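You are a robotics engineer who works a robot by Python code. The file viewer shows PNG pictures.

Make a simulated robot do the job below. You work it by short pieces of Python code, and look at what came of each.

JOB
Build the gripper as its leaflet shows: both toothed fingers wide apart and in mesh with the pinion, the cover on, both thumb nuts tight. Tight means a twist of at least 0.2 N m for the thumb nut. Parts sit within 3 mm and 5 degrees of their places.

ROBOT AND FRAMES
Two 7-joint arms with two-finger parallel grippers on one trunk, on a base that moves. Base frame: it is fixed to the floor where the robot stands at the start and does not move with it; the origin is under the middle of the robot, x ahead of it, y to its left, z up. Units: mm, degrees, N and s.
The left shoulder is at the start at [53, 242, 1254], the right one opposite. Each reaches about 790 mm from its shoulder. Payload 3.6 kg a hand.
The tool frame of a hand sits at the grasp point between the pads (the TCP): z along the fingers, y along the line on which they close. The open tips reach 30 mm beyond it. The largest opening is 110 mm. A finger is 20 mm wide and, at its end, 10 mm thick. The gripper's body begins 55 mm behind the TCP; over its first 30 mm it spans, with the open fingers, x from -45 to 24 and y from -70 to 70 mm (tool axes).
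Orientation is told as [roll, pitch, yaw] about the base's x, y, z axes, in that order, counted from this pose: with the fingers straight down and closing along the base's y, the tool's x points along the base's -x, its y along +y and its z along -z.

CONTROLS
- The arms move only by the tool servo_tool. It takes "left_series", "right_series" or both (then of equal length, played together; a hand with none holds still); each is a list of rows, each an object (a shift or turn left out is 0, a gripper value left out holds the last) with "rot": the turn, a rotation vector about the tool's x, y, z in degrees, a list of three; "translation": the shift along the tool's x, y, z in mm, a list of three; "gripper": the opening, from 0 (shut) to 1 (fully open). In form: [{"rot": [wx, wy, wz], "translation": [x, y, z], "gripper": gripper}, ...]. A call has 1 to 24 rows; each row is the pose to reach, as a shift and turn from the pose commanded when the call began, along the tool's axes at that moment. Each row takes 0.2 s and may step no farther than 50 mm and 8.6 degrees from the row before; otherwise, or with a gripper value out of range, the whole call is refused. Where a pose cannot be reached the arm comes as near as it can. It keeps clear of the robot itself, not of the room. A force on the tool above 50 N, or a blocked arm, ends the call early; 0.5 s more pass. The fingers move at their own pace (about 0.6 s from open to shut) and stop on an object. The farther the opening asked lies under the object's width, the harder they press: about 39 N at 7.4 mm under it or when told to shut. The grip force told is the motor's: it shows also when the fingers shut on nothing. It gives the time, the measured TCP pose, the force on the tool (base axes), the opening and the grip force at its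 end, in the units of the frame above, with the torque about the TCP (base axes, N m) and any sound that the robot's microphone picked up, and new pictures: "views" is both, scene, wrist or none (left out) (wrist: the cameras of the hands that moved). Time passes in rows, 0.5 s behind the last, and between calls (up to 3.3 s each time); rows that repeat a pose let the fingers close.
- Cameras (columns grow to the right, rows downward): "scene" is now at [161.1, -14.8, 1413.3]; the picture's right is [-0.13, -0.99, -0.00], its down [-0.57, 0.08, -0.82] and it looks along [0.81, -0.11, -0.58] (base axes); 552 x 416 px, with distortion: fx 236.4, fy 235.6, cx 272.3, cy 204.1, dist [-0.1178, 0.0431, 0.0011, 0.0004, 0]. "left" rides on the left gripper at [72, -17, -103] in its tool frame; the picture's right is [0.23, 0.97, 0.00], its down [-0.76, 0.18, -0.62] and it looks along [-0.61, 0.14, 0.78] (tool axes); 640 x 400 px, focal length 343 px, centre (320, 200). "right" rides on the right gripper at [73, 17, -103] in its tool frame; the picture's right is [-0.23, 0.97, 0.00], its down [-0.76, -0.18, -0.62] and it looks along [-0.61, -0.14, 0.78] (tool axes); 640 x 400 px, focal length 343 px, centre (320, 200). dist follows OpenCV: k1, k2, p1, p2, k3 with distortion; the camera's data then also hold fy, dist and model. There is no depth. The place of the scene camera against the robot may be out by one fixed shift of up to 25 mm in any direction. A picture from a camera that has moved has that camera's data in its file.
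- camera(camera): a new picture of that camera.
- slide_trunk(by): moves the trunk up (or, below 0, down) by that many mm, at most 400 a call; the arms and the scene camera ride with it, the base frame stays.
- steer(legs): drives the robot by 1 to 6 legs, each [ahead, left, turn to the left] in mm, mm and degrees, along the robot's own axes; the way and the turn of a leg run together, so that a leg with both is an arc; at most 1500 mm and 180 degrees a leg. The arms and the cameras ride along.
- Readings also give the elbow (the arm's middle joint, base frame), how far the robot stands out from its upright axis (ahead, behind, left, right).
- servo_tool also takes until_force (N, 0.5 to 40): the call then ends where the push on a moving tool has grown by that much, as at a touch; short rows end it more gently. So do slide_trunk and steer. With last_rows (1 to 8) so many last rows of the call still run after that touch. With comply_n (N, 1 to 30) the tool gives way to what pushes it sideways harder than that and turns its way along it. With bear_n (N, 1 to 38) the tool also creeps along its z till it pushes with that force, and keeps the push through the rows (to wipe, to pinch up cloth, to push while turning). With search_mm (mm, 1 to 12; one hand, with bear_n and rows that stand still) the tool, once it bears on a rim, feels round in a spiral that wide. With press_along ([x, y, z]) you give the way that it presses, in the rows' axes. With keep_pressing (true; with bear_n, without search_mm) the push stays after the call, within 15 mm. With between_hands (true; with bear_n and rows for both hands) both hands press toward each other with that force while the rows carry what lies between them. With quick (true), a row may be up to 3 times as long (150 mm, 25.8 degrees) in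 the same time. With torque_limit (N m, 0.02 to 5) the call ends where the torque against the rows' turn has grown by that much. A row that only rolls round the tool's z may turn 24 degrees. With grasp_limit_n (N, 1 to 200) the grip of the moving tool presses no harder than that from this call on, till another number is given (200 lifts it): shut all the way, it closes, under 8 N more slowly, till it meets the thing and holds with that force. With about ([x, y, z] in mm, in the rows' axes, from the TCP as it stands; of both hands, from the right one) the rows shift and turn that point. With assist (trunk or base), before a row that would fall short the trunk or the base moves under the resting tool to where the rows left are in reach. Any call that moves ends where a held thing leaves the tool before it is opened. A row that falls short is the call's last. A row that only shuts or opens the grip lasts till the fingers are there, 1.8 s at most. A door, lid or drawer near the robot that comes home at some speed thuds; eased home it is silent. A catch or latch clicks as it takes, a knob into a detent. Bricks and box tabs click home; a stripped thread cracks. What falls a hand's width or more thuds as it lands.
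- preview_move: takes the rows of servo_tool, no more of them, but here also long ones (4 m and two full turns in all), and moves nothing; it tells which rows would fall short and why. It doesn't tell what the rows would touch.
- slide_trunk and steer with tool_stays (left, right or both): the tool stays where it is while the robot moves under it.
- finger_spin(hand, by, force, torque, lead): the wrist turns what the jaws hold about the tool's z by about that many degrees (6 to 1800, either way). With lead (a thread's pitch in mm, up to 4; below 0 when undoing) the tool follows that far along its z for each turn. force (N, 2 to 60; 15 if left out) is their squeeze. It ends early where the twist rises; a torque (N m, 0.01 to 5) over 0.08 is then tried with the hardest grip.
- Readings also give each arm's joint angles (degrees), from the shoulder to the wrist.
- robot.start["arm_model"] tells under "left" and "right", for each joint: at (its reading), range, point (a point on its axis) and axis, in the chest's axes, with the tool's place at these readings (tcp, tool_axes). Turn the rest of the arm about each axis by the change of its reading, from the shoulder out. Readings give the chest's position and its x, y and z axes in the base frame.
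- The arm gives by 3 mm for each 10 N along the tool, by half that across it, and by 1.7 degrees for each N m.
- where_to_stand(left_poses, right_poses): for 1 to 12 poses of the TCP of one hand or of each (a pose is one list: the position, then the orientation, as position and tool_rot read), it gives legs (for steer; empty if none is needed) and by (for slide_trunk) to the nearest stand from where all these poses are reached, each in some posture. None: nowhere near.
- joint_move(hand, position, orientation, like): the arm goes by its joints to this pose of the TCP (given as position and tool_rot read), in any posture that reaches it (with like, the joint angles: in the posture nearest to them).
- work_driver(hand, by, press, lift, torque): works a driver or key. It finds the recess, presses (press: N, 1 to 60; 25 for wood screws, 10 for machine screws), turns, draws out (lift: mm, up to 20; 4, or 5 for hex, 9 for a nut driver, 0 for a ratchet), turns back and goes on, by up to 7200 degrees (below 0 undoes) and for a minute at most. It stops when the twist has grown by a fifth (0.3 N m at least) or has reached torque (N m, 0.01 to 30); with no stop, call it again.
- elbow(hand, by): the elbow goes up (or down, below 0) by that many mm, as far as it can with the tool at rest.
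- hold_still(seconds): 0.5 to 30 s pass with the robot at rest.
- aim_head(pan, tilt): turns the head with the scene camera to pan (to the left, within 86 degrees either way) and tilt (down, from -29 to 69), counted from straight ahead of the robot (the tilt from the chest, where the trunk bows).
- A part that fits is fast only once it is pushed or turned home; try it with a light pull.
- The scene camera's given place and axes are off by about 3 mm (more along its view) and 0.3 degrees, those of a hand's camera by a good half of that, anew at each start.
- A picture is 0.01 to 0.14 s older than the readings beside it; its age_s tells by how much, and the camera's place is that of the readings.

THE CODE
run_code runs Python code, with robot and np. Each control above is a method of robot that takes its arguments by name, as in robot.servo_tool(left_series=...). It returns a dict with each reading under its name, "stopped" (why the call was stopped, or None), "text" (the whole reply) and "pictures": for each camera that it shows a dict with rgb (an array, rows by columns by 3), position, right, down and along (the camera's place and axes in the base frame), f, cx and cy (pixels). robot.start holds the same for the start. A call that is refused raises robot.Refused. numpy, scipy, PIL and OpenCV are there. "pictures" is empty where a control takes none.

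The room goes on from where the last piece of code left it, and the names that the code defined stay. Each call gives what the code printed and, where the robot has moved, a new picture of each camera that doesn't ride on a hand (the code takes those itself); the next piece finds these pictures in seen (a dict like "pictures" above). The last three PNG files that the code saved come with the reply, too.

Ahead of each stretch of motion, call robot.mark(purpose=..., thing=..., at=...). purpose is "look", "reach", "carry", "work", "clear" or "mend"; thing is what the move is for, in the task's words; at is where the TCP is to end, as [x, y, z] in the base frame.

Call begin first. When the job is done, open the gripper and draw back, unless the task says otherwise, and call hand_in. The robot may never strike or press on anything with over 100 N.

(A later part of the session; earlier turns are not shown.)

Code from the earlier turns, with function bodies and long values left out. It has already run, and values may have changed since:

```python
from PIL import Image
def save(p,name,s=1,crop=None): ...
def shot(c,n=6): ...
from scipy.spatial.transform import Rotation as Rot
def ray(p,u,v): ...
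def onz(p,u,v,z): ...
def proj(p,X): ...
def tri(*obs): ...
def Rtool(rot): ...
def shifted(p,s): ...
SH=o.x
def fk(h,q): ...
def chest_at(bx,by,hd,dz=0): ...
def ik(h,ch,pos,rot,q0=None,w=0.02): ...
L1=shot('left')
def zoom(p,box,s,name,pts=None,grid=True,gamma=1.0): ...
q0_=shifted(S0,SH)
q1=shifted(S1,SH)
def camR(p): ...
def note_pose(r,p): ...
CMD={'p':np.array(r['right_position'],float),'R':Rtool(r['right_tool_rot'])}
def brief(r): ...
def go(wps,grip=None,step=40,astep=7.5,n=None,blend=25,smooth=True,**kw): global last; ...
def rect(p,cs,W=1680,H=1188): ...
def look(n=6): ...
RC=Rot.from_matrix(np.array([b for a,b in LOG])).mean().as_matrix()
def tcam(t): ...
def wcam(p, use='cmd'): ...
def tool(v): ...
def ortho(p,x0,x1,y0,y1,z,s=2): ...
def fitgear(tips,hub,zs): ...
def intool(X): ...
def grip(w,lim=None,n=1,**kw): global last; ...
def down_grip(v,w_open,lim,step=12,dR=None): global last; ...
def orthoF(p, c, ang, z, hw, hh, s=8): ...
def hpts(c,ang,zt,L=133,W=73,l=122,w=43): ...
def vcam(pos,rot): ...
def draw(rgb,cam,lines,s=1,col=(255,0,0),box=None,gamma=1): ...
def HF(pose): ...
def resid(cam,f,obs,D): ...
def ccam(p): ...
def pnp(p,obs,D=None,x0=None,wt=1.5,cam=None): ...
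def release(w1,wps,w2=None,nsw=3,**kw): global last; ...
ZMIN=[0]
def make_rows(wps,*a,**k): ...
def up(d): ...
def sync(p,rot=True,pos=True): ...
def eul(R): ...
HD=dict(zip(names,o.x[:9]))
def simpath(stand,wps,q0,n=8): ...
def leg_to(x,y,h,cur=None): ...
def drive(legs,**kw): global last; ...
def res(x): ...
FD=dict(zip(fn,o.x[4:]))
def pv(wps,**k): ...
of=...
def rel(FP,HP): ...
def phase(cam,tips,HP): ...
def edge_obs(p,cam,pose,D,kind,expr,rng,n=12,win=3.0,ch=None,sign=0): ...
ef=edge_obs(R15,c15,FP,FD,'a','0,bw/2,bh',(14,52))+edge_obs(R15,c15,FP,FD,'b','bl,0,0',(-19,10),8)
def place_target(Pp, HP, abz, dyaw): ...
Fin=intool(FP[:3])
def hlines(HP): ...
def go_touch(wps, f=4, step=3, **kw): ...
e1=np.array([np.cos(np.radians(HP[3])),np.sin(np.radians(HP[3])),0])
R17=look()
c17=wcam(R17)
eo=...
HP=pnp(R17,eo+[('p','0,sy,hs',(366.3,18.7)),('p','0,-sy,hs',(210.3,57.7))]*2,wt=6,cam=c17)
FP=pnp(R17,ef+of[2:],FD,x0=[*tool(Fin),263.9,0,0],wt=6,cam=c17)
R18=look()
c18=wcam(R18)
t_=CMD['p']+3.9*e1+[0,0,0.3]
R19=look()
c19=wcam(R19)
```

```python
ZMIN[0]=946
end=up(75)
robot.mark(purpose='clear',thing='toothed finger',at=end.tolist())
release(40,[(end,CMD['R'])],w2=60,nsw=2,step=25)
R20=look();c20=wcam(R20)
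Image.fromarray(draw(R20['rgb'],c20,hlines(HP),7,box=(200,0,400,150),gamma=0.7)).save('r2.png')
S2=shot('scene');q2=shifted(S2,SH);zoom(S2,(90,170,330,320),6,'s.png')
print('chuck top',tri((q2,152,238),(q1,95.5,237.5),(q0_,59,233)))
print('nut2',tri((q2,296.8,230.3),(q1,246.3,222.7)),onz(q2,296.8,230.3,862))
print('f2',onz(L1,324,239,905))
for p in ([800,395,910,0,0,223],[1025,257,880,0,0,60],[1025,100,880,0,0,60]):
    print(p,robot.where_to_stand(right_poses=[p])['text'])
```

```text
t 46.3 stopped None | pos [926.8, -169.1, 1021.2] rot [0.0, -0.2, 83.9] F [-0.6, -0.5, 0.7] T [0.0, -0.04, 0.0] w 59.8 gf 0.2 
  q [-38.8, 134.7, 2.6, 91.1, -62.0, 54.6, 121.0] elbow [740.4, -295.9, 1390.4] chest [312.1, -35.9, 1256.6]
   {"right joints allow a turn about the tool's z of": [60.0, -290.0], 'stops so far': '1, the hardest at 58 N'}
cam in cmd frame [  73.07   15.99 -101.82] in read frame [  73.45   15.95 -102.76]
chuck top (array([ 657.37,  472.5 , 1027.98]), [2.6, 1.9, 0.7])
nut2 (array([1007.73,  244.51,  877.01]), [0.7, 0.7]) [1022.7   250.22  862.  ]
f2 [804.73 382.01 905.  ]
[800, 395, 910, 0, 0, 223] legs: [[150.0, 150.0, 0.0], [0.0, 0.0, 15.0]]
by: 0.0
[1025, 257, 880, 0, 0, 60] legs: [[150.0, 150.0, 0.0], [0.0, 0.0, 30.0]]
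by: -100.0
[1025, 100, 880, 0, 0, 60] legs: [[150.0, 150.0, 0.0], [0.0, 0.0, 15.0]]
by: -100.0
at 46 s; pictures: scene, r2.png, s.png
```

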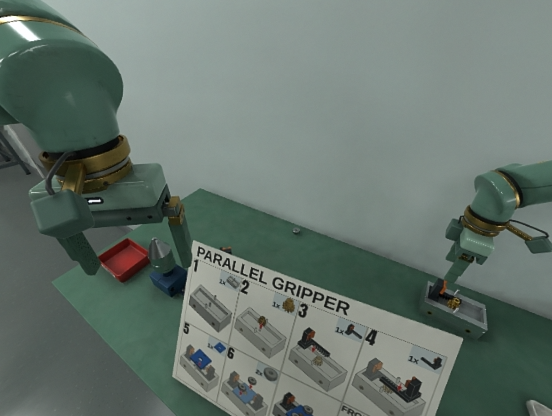

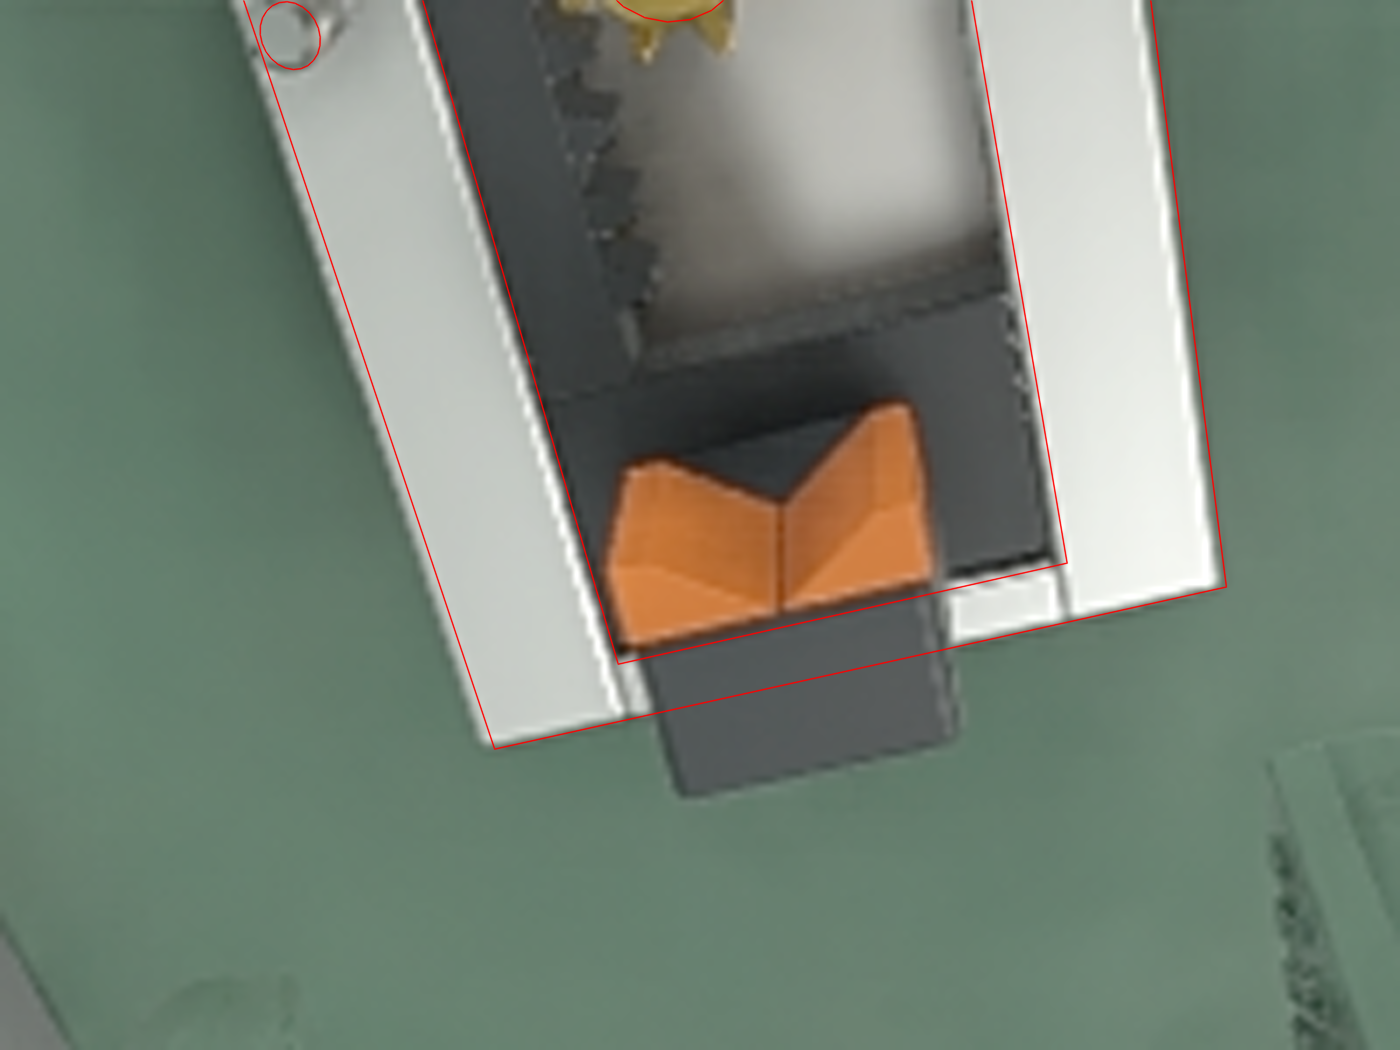

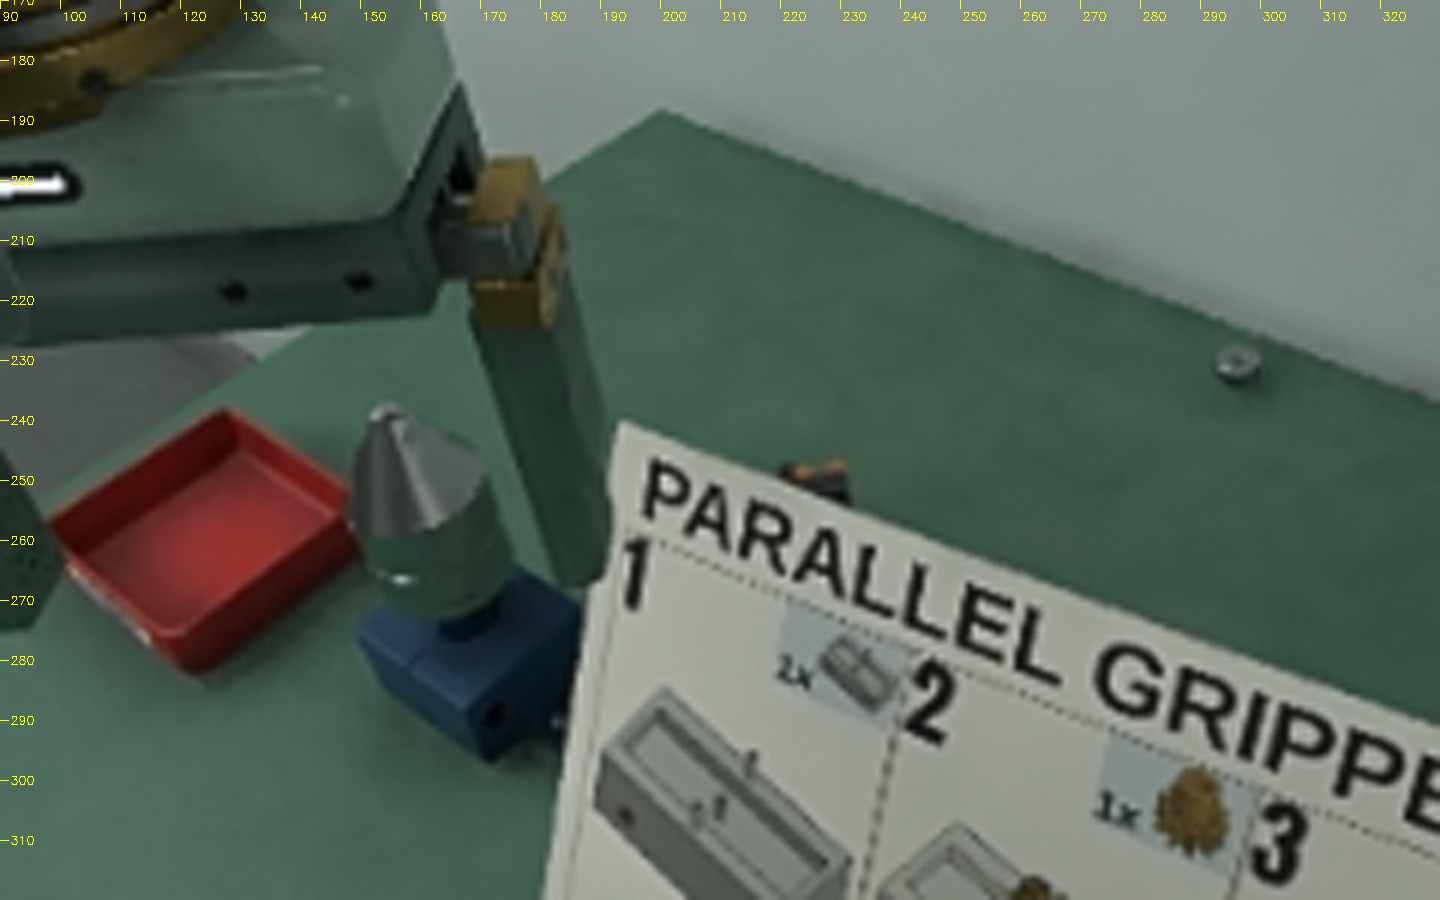

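```python
robot.mark(purpose='reach',thing='second toothed finger',at=[800,378,910])
drive([leg_to(298,125,70)])
R21=look();sync(R21);save(R21,'r.png',2)
```

```text
t 48.9 stopped None | pos [893.0, 388.6, 1023.0] rot [0.1, -0.1, 118.0] F [0.1, -0.9, -0.7] T [0.0, 0.0, -0.01] w 59.8 gf 0.1 
  q [-38.8, 134.8, 2.6, 91.0, -62.0, 54.9, 120.9] elbow [809.6, 180.7, 1396.0] chest [308.4, 154.4, 1257.8]
   {'stops so far': '1, the hardest at 58 N'}
[294.8, 124.0, 70.1] left [314.4, 533.5, 1205.2] [24.9, 536.8, 1373.3]
cam in cmd frame [  73.09   16.59 -100.6 ] in read frame [  73.09   16.59 -100.6 ]
sync [ 893.31  388.77 1021.86] [  0.04  -0.13 117.96] cam-derived [ -0.02  -0.16 117.92]
at 49 s; pictures: scene, r.png
```

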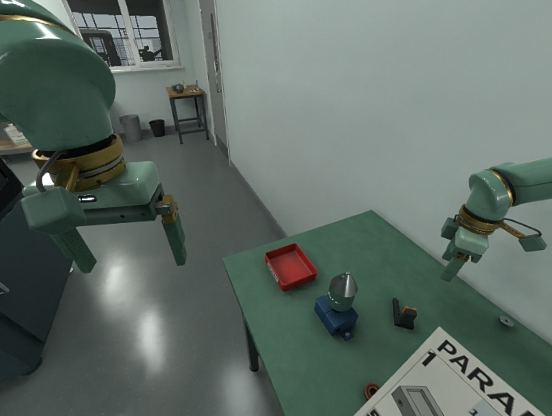

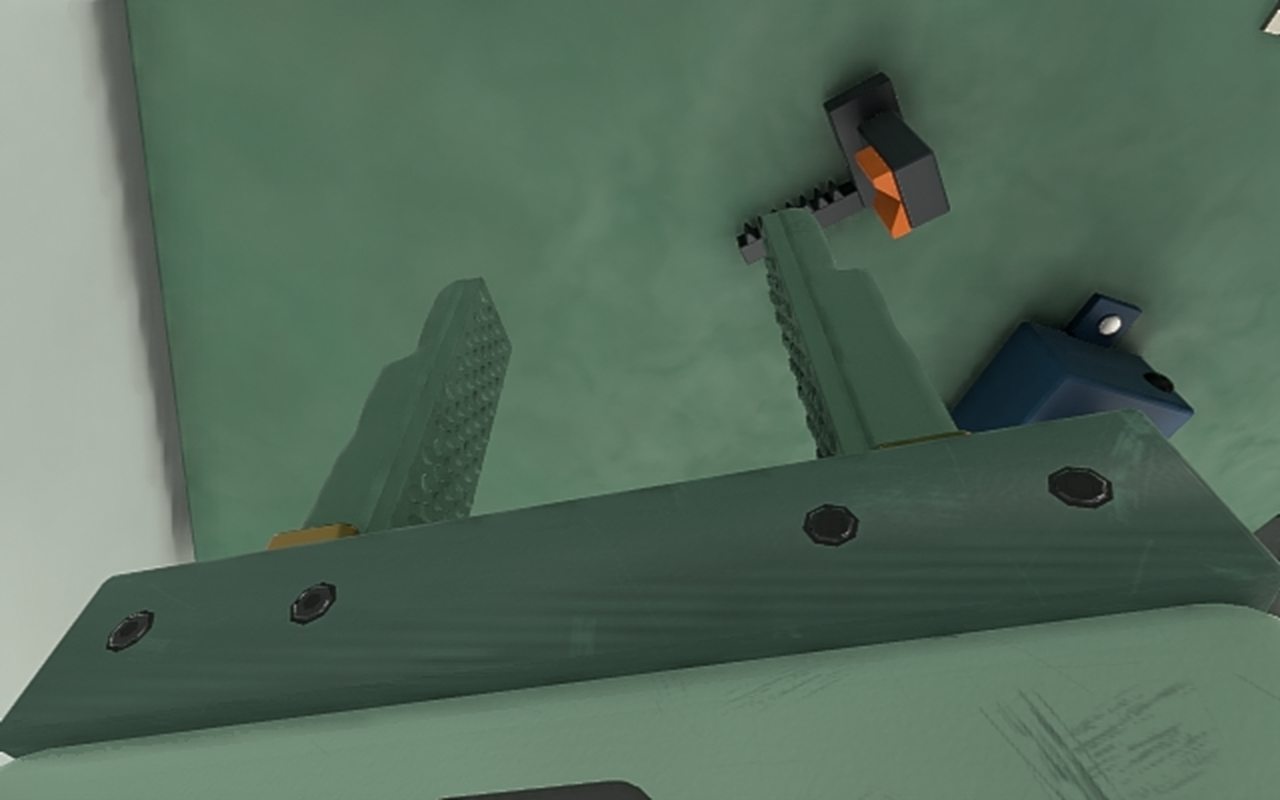

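```python
c21=ccam(R21)
o21=[('p','bl,-bw/2,bh',(412.3,54.5)),('p','0,-bw/2,bh',(445.5,40.5)),('p','rl,bw/2,bh',(373.3,132.3)),('p','u0,-uw/2,uh',(466.5,75.5)),('p','u0,uw/2,uh',(474.7,105)),('p','u1,-uw/2,uh',(446,85.3))]
FP=pnp(R21,o21,FD,x0=[795,370,848,43,0,0],wt=6,cam=c21)
def flines(FP):
    f=HF(FP);d=FD;b=d['bw']/2;u=d['uw']/2
    out=[[0,-b],[d['bl'],-b],[d['bl'],d['ri']]]
    for k in range(7):
        a=30.55+6.29*k;out+=[[a-2.2,d['ri']],[a-.5,8.4],[a+.5,8.4],[a+2.2,d['ri']]]
    out+=[[d['rl'],d['ri']],[d['rl'],b],[0,b],[0,-b]]
    return [f([[*x,d['bh']] for x in out]),f([[d['u0'],-u,d['uh']],[d['u1'],-u,d['uh']],[d['u1'],u,d['uh']],[d['u0'],u,d['uh']],[d['u0'],-u,d['uh']]])]
Image.fromarray(draw(R21['rgb'],c21,flines(FP),10,box=(355,25,490,145),gamma=0.6)).save('r2.png')
S3=shot('scene');q3=shifted(S3,SH);zoom(S3,(330,270,552,416),7,'s.png')
print('nut2',tri((q2,296.8,230.3),(q1,246.3,222.7),(q3,507,320.5)))
print('table far edge',onz(c21,64,0,848),onz(c21,98,280,848))
g=HF(FP)([10,0,FD['uh']+5]);ZMIN[0]=900
wps=[(HF(FP)([22,0,FD['uh']+75]),[0,0,FP[3]+172]),(g+[0,0,38],[0,0,FP[3]+180])]
pv(wps+[(g,[0,0,FP[3]+180])])
```

```text
pose [791.95 369.88 850.6   43.61  -0.02   0.  ] rms 0.73 [ 1.8  1.2 -0.8 -0.8 -0.5  0.2 -0.3 -0.6  0.1  0.6 -0.3 -0.5 -0.1  0. ]
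nut2 (array([1017.37,  249.23,  867.87]), [1.3, 1.1, 0.3])
table far edge [1074.28  401.68  848.  ] [1092.47  728.71  848.  ]
17 every row is in reach
at 49 s; pictures: scene, r2.png, s.png
```

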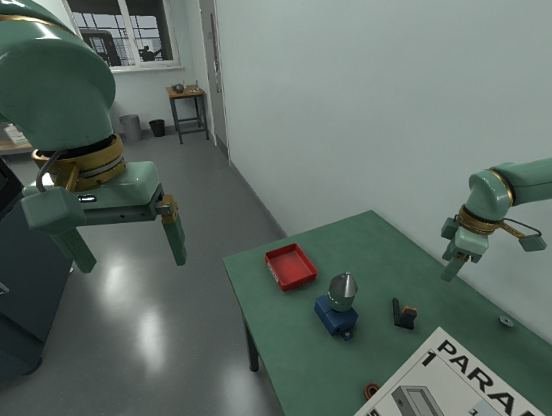

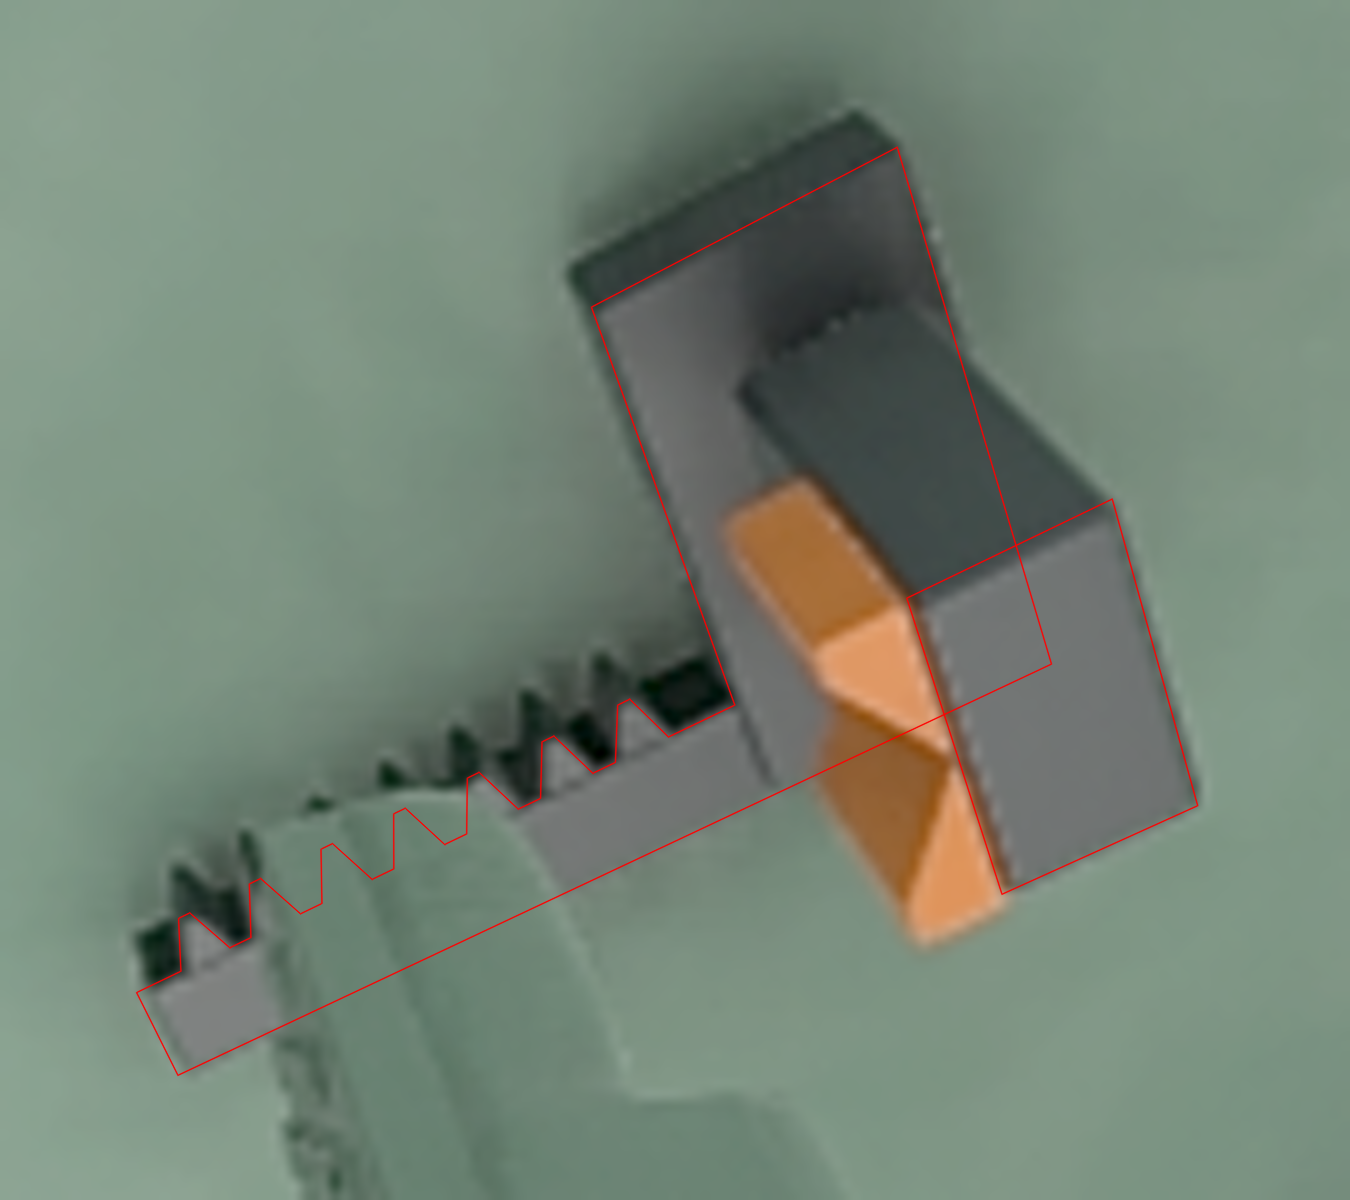

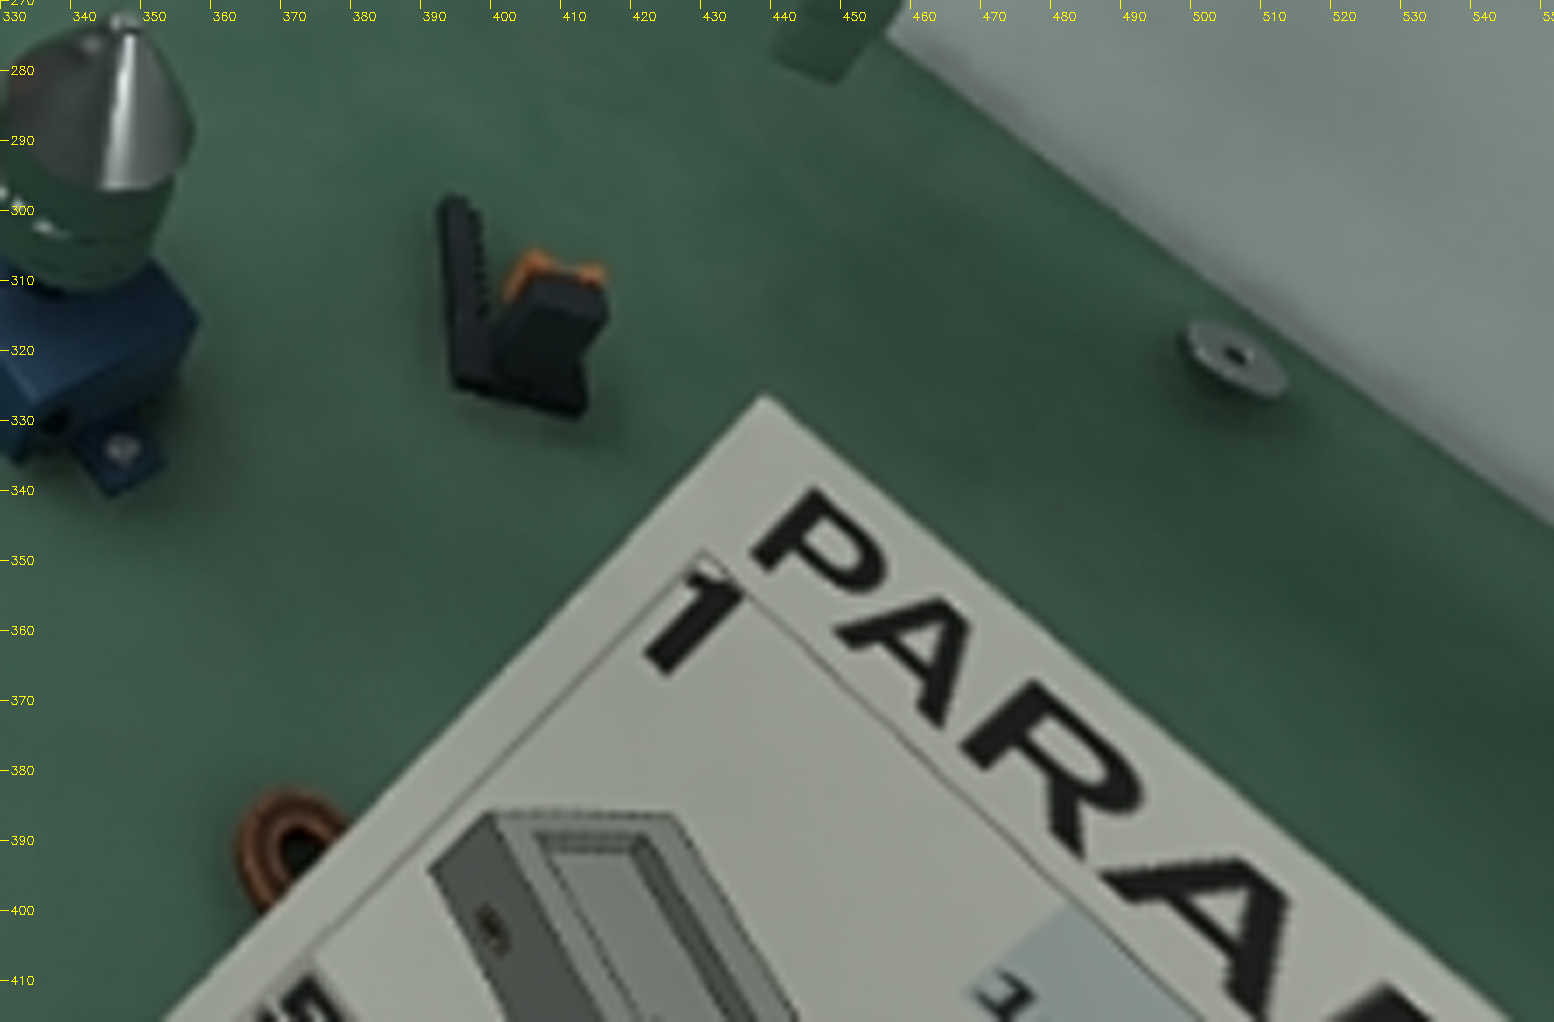

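```python
r=go(wps,grip=48,astep=8.2)
R22=look();c22=wcam(R22);print(eul(camR(R22)@RC.T))
Image.fromarray(draw(R22['rgb'],c22,flines(FP),8,box=(220,0,400,170),gamma=0.6)).save('r2.png')
zoom(R22,(220,0,400,170),8,'r.png',gamma=0.6)
```

```text
t 52.4 stopped None | pos [798.0, 377.4, 949.1] rot [0.3, 0.0, -136.2] F [-0.4, 0.0, -0.4] T [-0.05, -0.03, -0.01] w 47.6 gf 0.1 
  q [-47.4, 134.5, 9.7, 108.0, -82.8, 42.2, 49.8] elbow [813.0, 198.8, 1365.4] chest [307.8, 155.7, 1257.2]
   {"right joints allow a turn about the tool's z of": [130.0, -220.0], 'stops so far': '1, the hardest at 58 N'}
cam in cmd frame [  71.44   16.53 -102.8 ] in read frame [  71.81   18.56 -103.6 ]
[   0.14    0.   -136.34]
at 52 s; pictures: scene, r2.png, r.png
```

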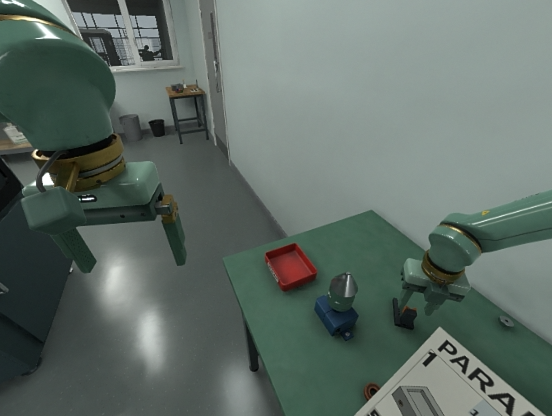

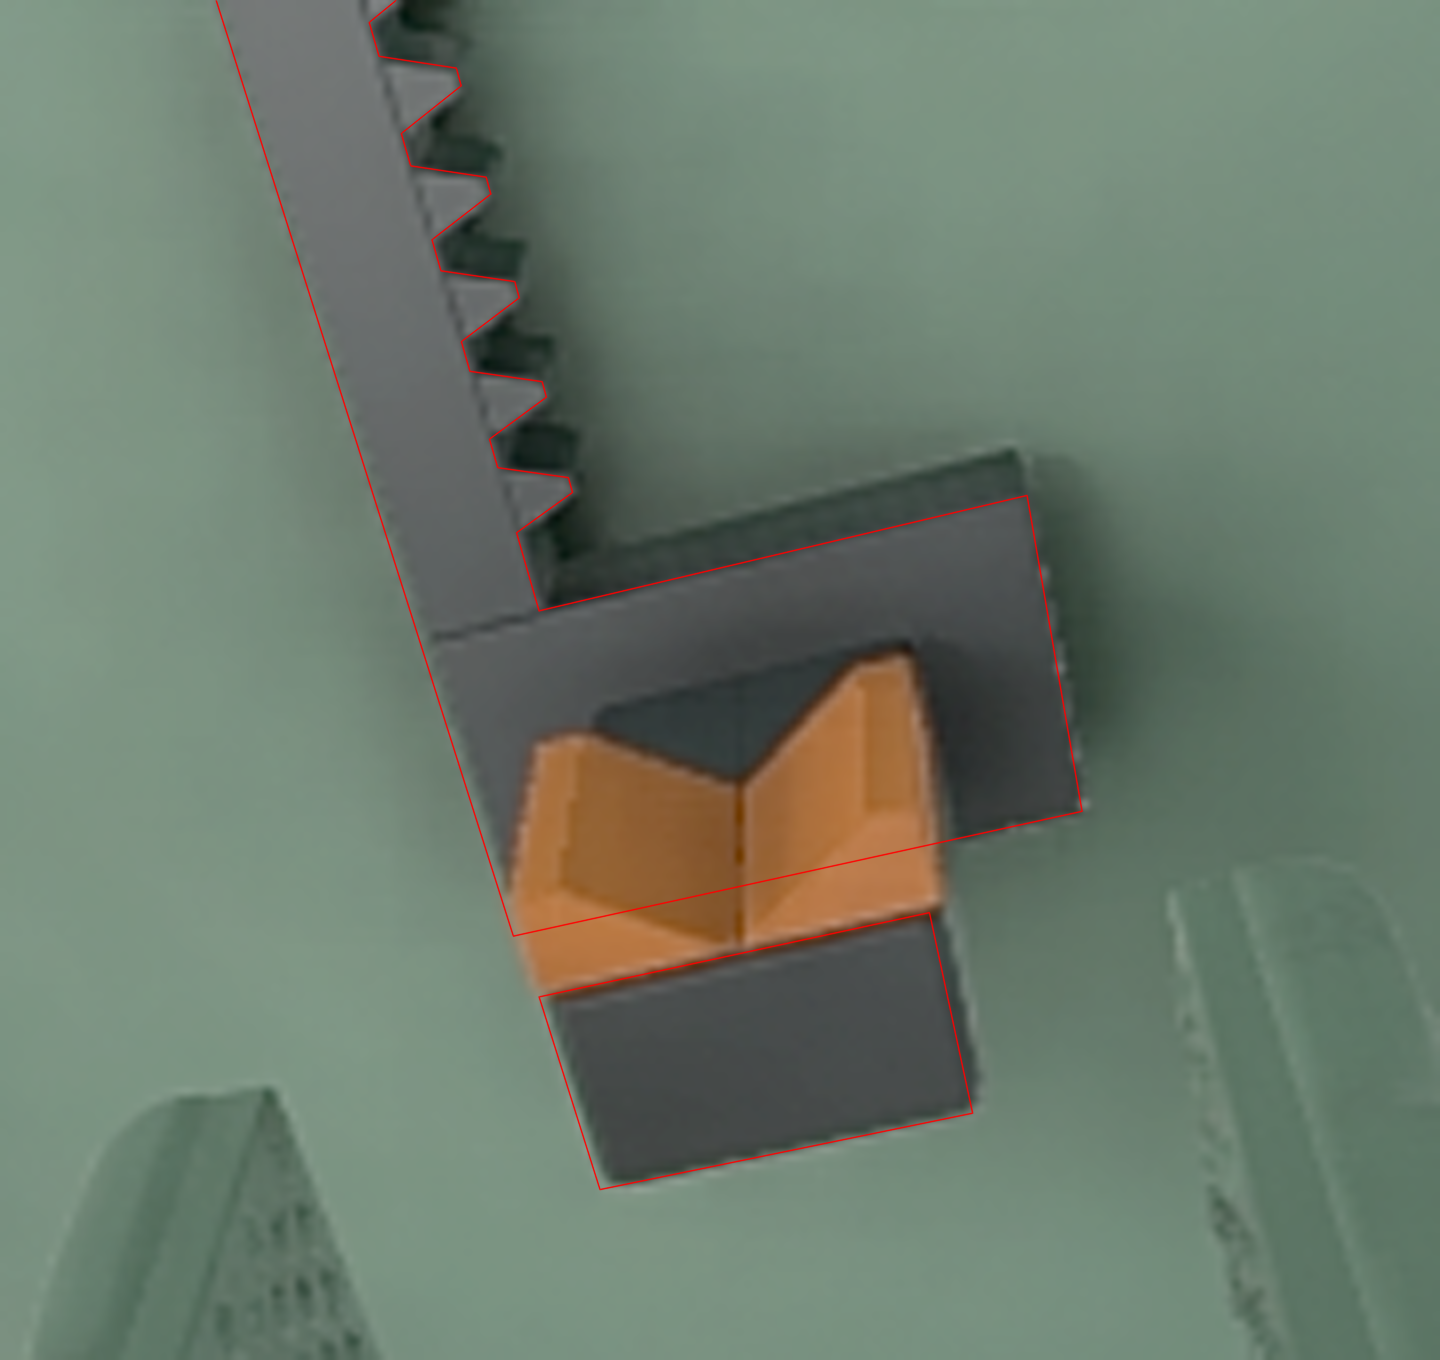

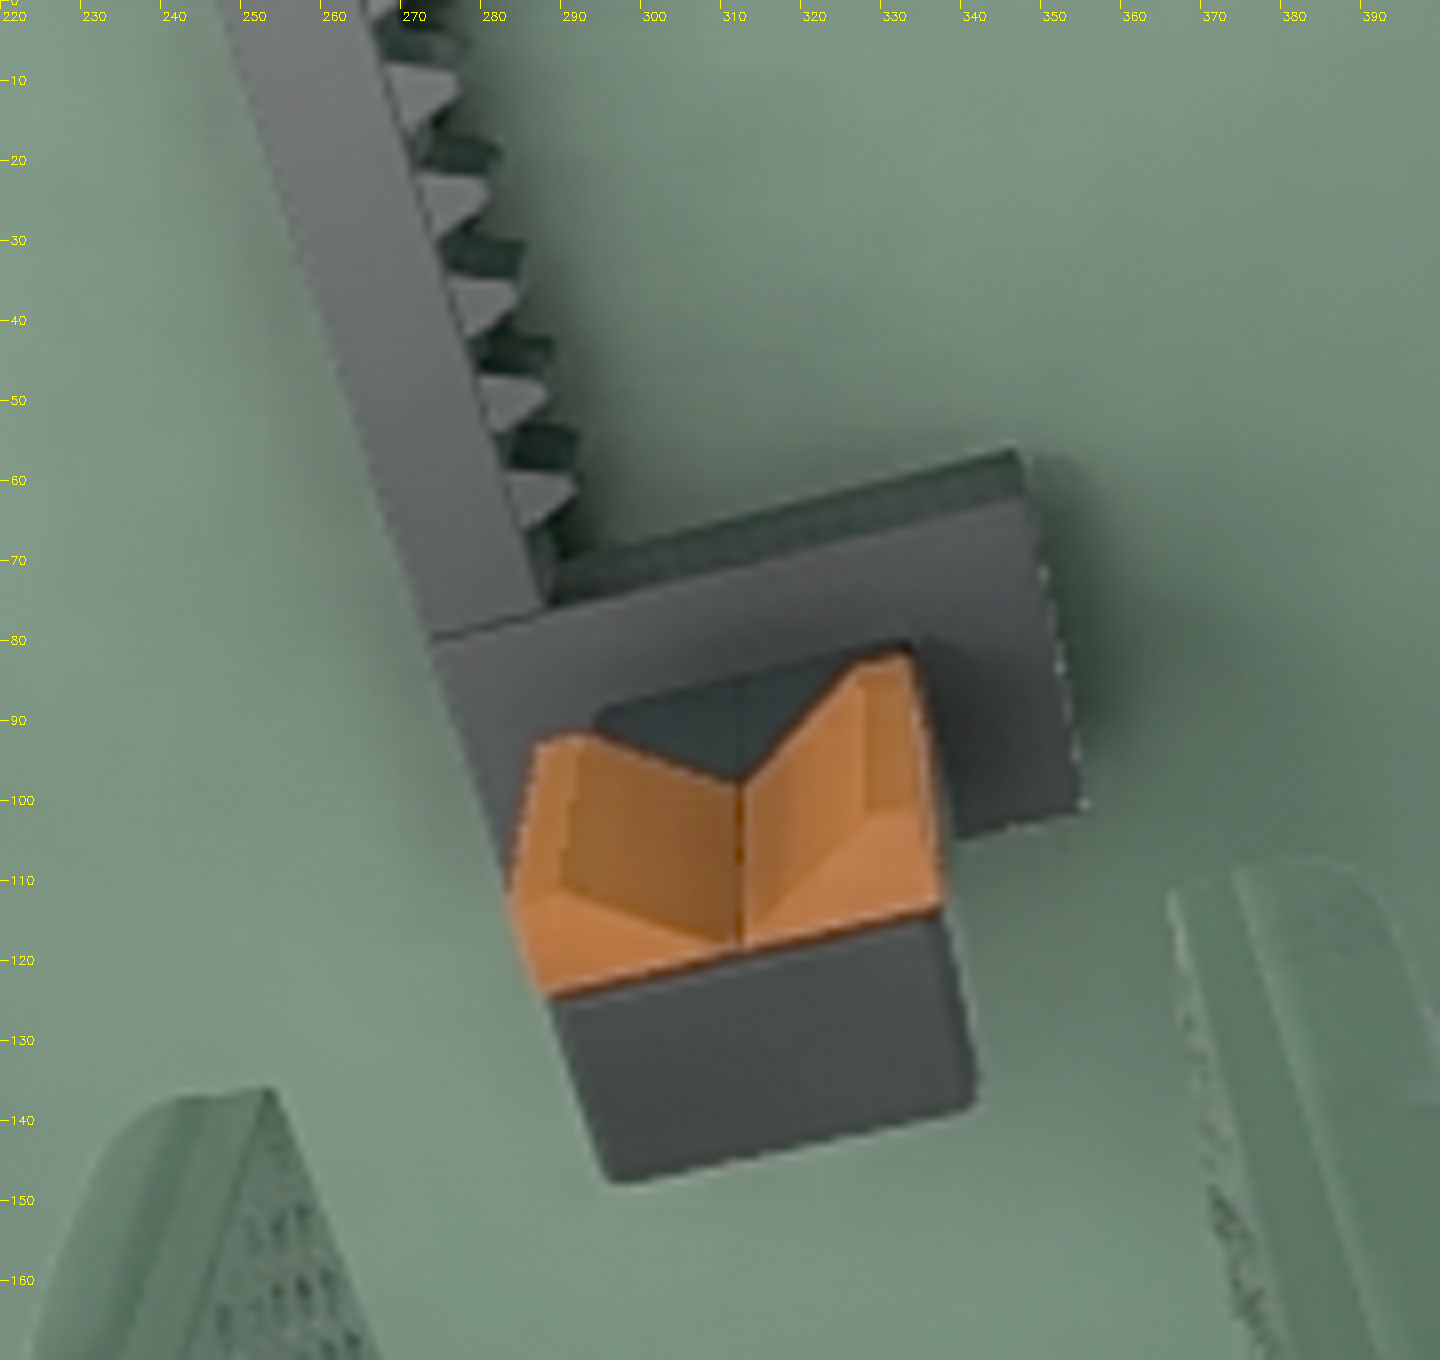

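```python
down_grip([0,0.3,38],38,40,step=16)
R23=look();print(eul(camR(R23)@RC.T));zoom(R23,(210,0,400,215),5,'r.png',gamma=0.6,pts=[uv for k,e,uv in of])
def preplace(P_,yaw,stand):
    cx,cy,ch=last['robot x, y, heading'];Rz=Rot.from_euler('z',ch-stand[2],degrees=True).as_matrix()
    return np.array([cx,cy,0])+Rz@(np.array(P_)-[stand[0],stand[1],0]),[0,0,yaw+ch-stand[2]]
ST2=(288,-200,48)
tB=HF(HP)([-47,0,0])
if 22<last['right_grip_width']<25.5:
    robot.mark(purpose='carry',thing='second toothed finger',at=[float(tB[0]),float(tB[1]),946])
    wps=[(up(40),CMD['R']),preplace([tB[0],tB[1],1026],263.7,ST2)];print(wps[1])
    if pv(wps): r=go(wps)
    R24=look(3);zoom(R24,(0,0,640,300),2,'r2.png',gamma=0.7,pts=[uv for k,e,uv in of])
```

```text
t 54.6 stopped None | pos [799.1, 376.9, 912.8] rot [0.3, -0.1, -136.2] F [-0.2, 0.0, 0.1] T [0.0, -0.01, -0.02] w 23.4 gf 39.2 
  q [-55.2, 135.5, 11.4, 104.5, -84.1, 37.3, 52.9] elbow [815.0, 211.7, 1343.8] chest [307.9, 155.8, 1257.2]
   {'left_mean force': [-0.01, -0.02, -0.21], 'right_mean force': [0.27, -0.13, 0.21], "right joints allow a turn about the tool's z of": [130.0, -220.0], 'stops so far': '1, the hardest at 58 N'}
cam in cmd frame [  73.16   17.32 -102.1 ] in read frame [  72.91   18.52 -101.33]
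[   0.13   -0.08 -136.3 ]
(array([ 901.78,  298.24, 1026.  ]), [0, 0, 285.7])
11 every row is in reach
t 57.3 stopped None | pos [901.3, 299.0, 1026.0] rot [-0.2, -0.1, -74.3] F [0.2, -0.4, -1.2] T [-0.01, -0.01, 0.03] w 23.4 gf 38.8 
  q [-16.3, 119.4, -11.1, 103.7, -82.5, 61.3, -44.0] elbow [826.7, 75.1, 1381.8] chest [307.9, 155.8, 1257.6]
   {"right joints allow a turn about the tool's z of": [240.0, -120.0], 'stops so far': '1, the hardest at 58 N'}
cam in cmd frame [  72.69   17.65 -101.7 ] in read frame [  71.66   17.55 -101.89]
at 57 s; pictures: scene, r.png, r2.png
```

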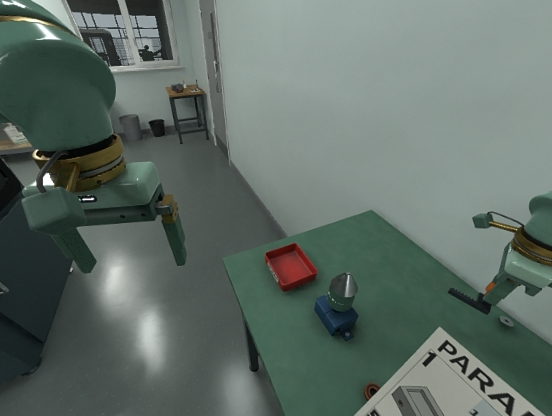

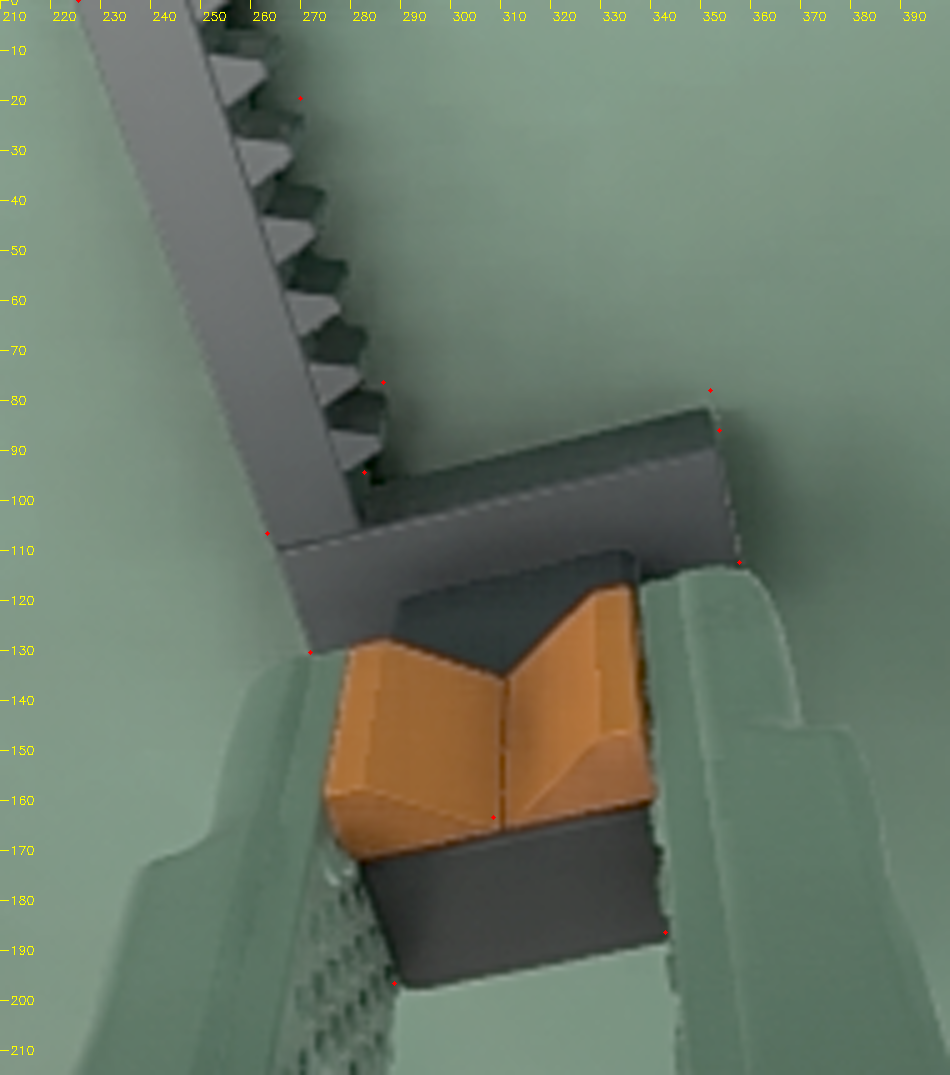

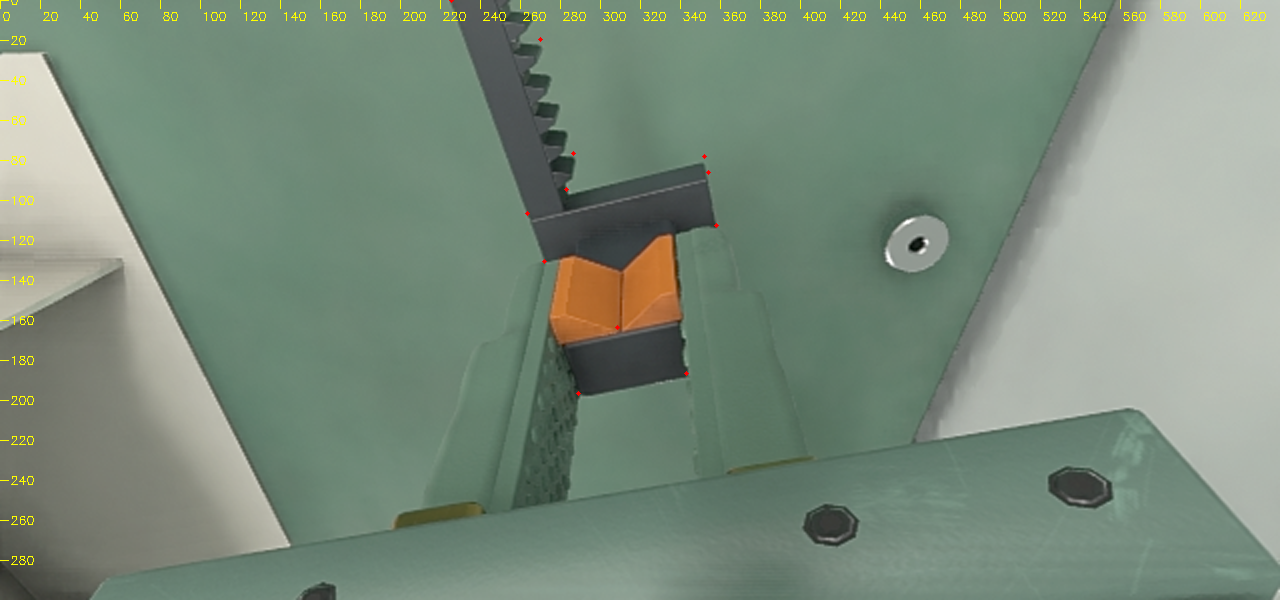

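```python
print('nut2',onz(wcam(R24),458.7,122,866),tri((wcam(R24),458.7,122),(q3,506.5,320.7),(q2,296.8,230.3)))
drive([leg_to(*ST2)])
R25=look();sync(R25);c25=ccam(R25)
Image.fromarray(draw(R25['rgb'],c25,hlines(HP),7,box=(200,0,410,205),gamma=0.7)).save('r2.png')
zoom(R25,(200,0,410,205),7,'r.png',gamma=0.7)
```

```text
nut2 [1022.07  251.22  866.  ] (array([1023.25,  249.8 ,  861.84]), [0.7, 0.5, 0.6])
t 60.2 stopped None | pos [916.5, -267.0, 1026.3] rot [-0.2, 0.0, -96.7] F [-0.5, 0.3, -1.5] T [-0.01, 0.03, 0.0] w 23.4 gf 39.4 
  q [-16.5, 119.4, -11.0, 103.6, -82.4, 61.4, -43.9] elbow [761.9, -445.9, 1384.6] chest [312.5, -175.3, 1258.2]
   {'stops so far': '1, the hardest at 58 N'}
[286.3, -201.4, 47.7] left [461.8, 174.6, 1205.0] [193.6, 291.3, 1376.0]
cam in cmd frame [  71.06   16.57 -102.96] in read frame [  71.06   16.57 -102.96]
sync [ 916.14 -267.91 1026.27] [ -0.19   0.01 -96.75] cam-derived [ -0.17   0.02 -96.79]
at 60 s; pictures: scene, r2.png, r.png
```

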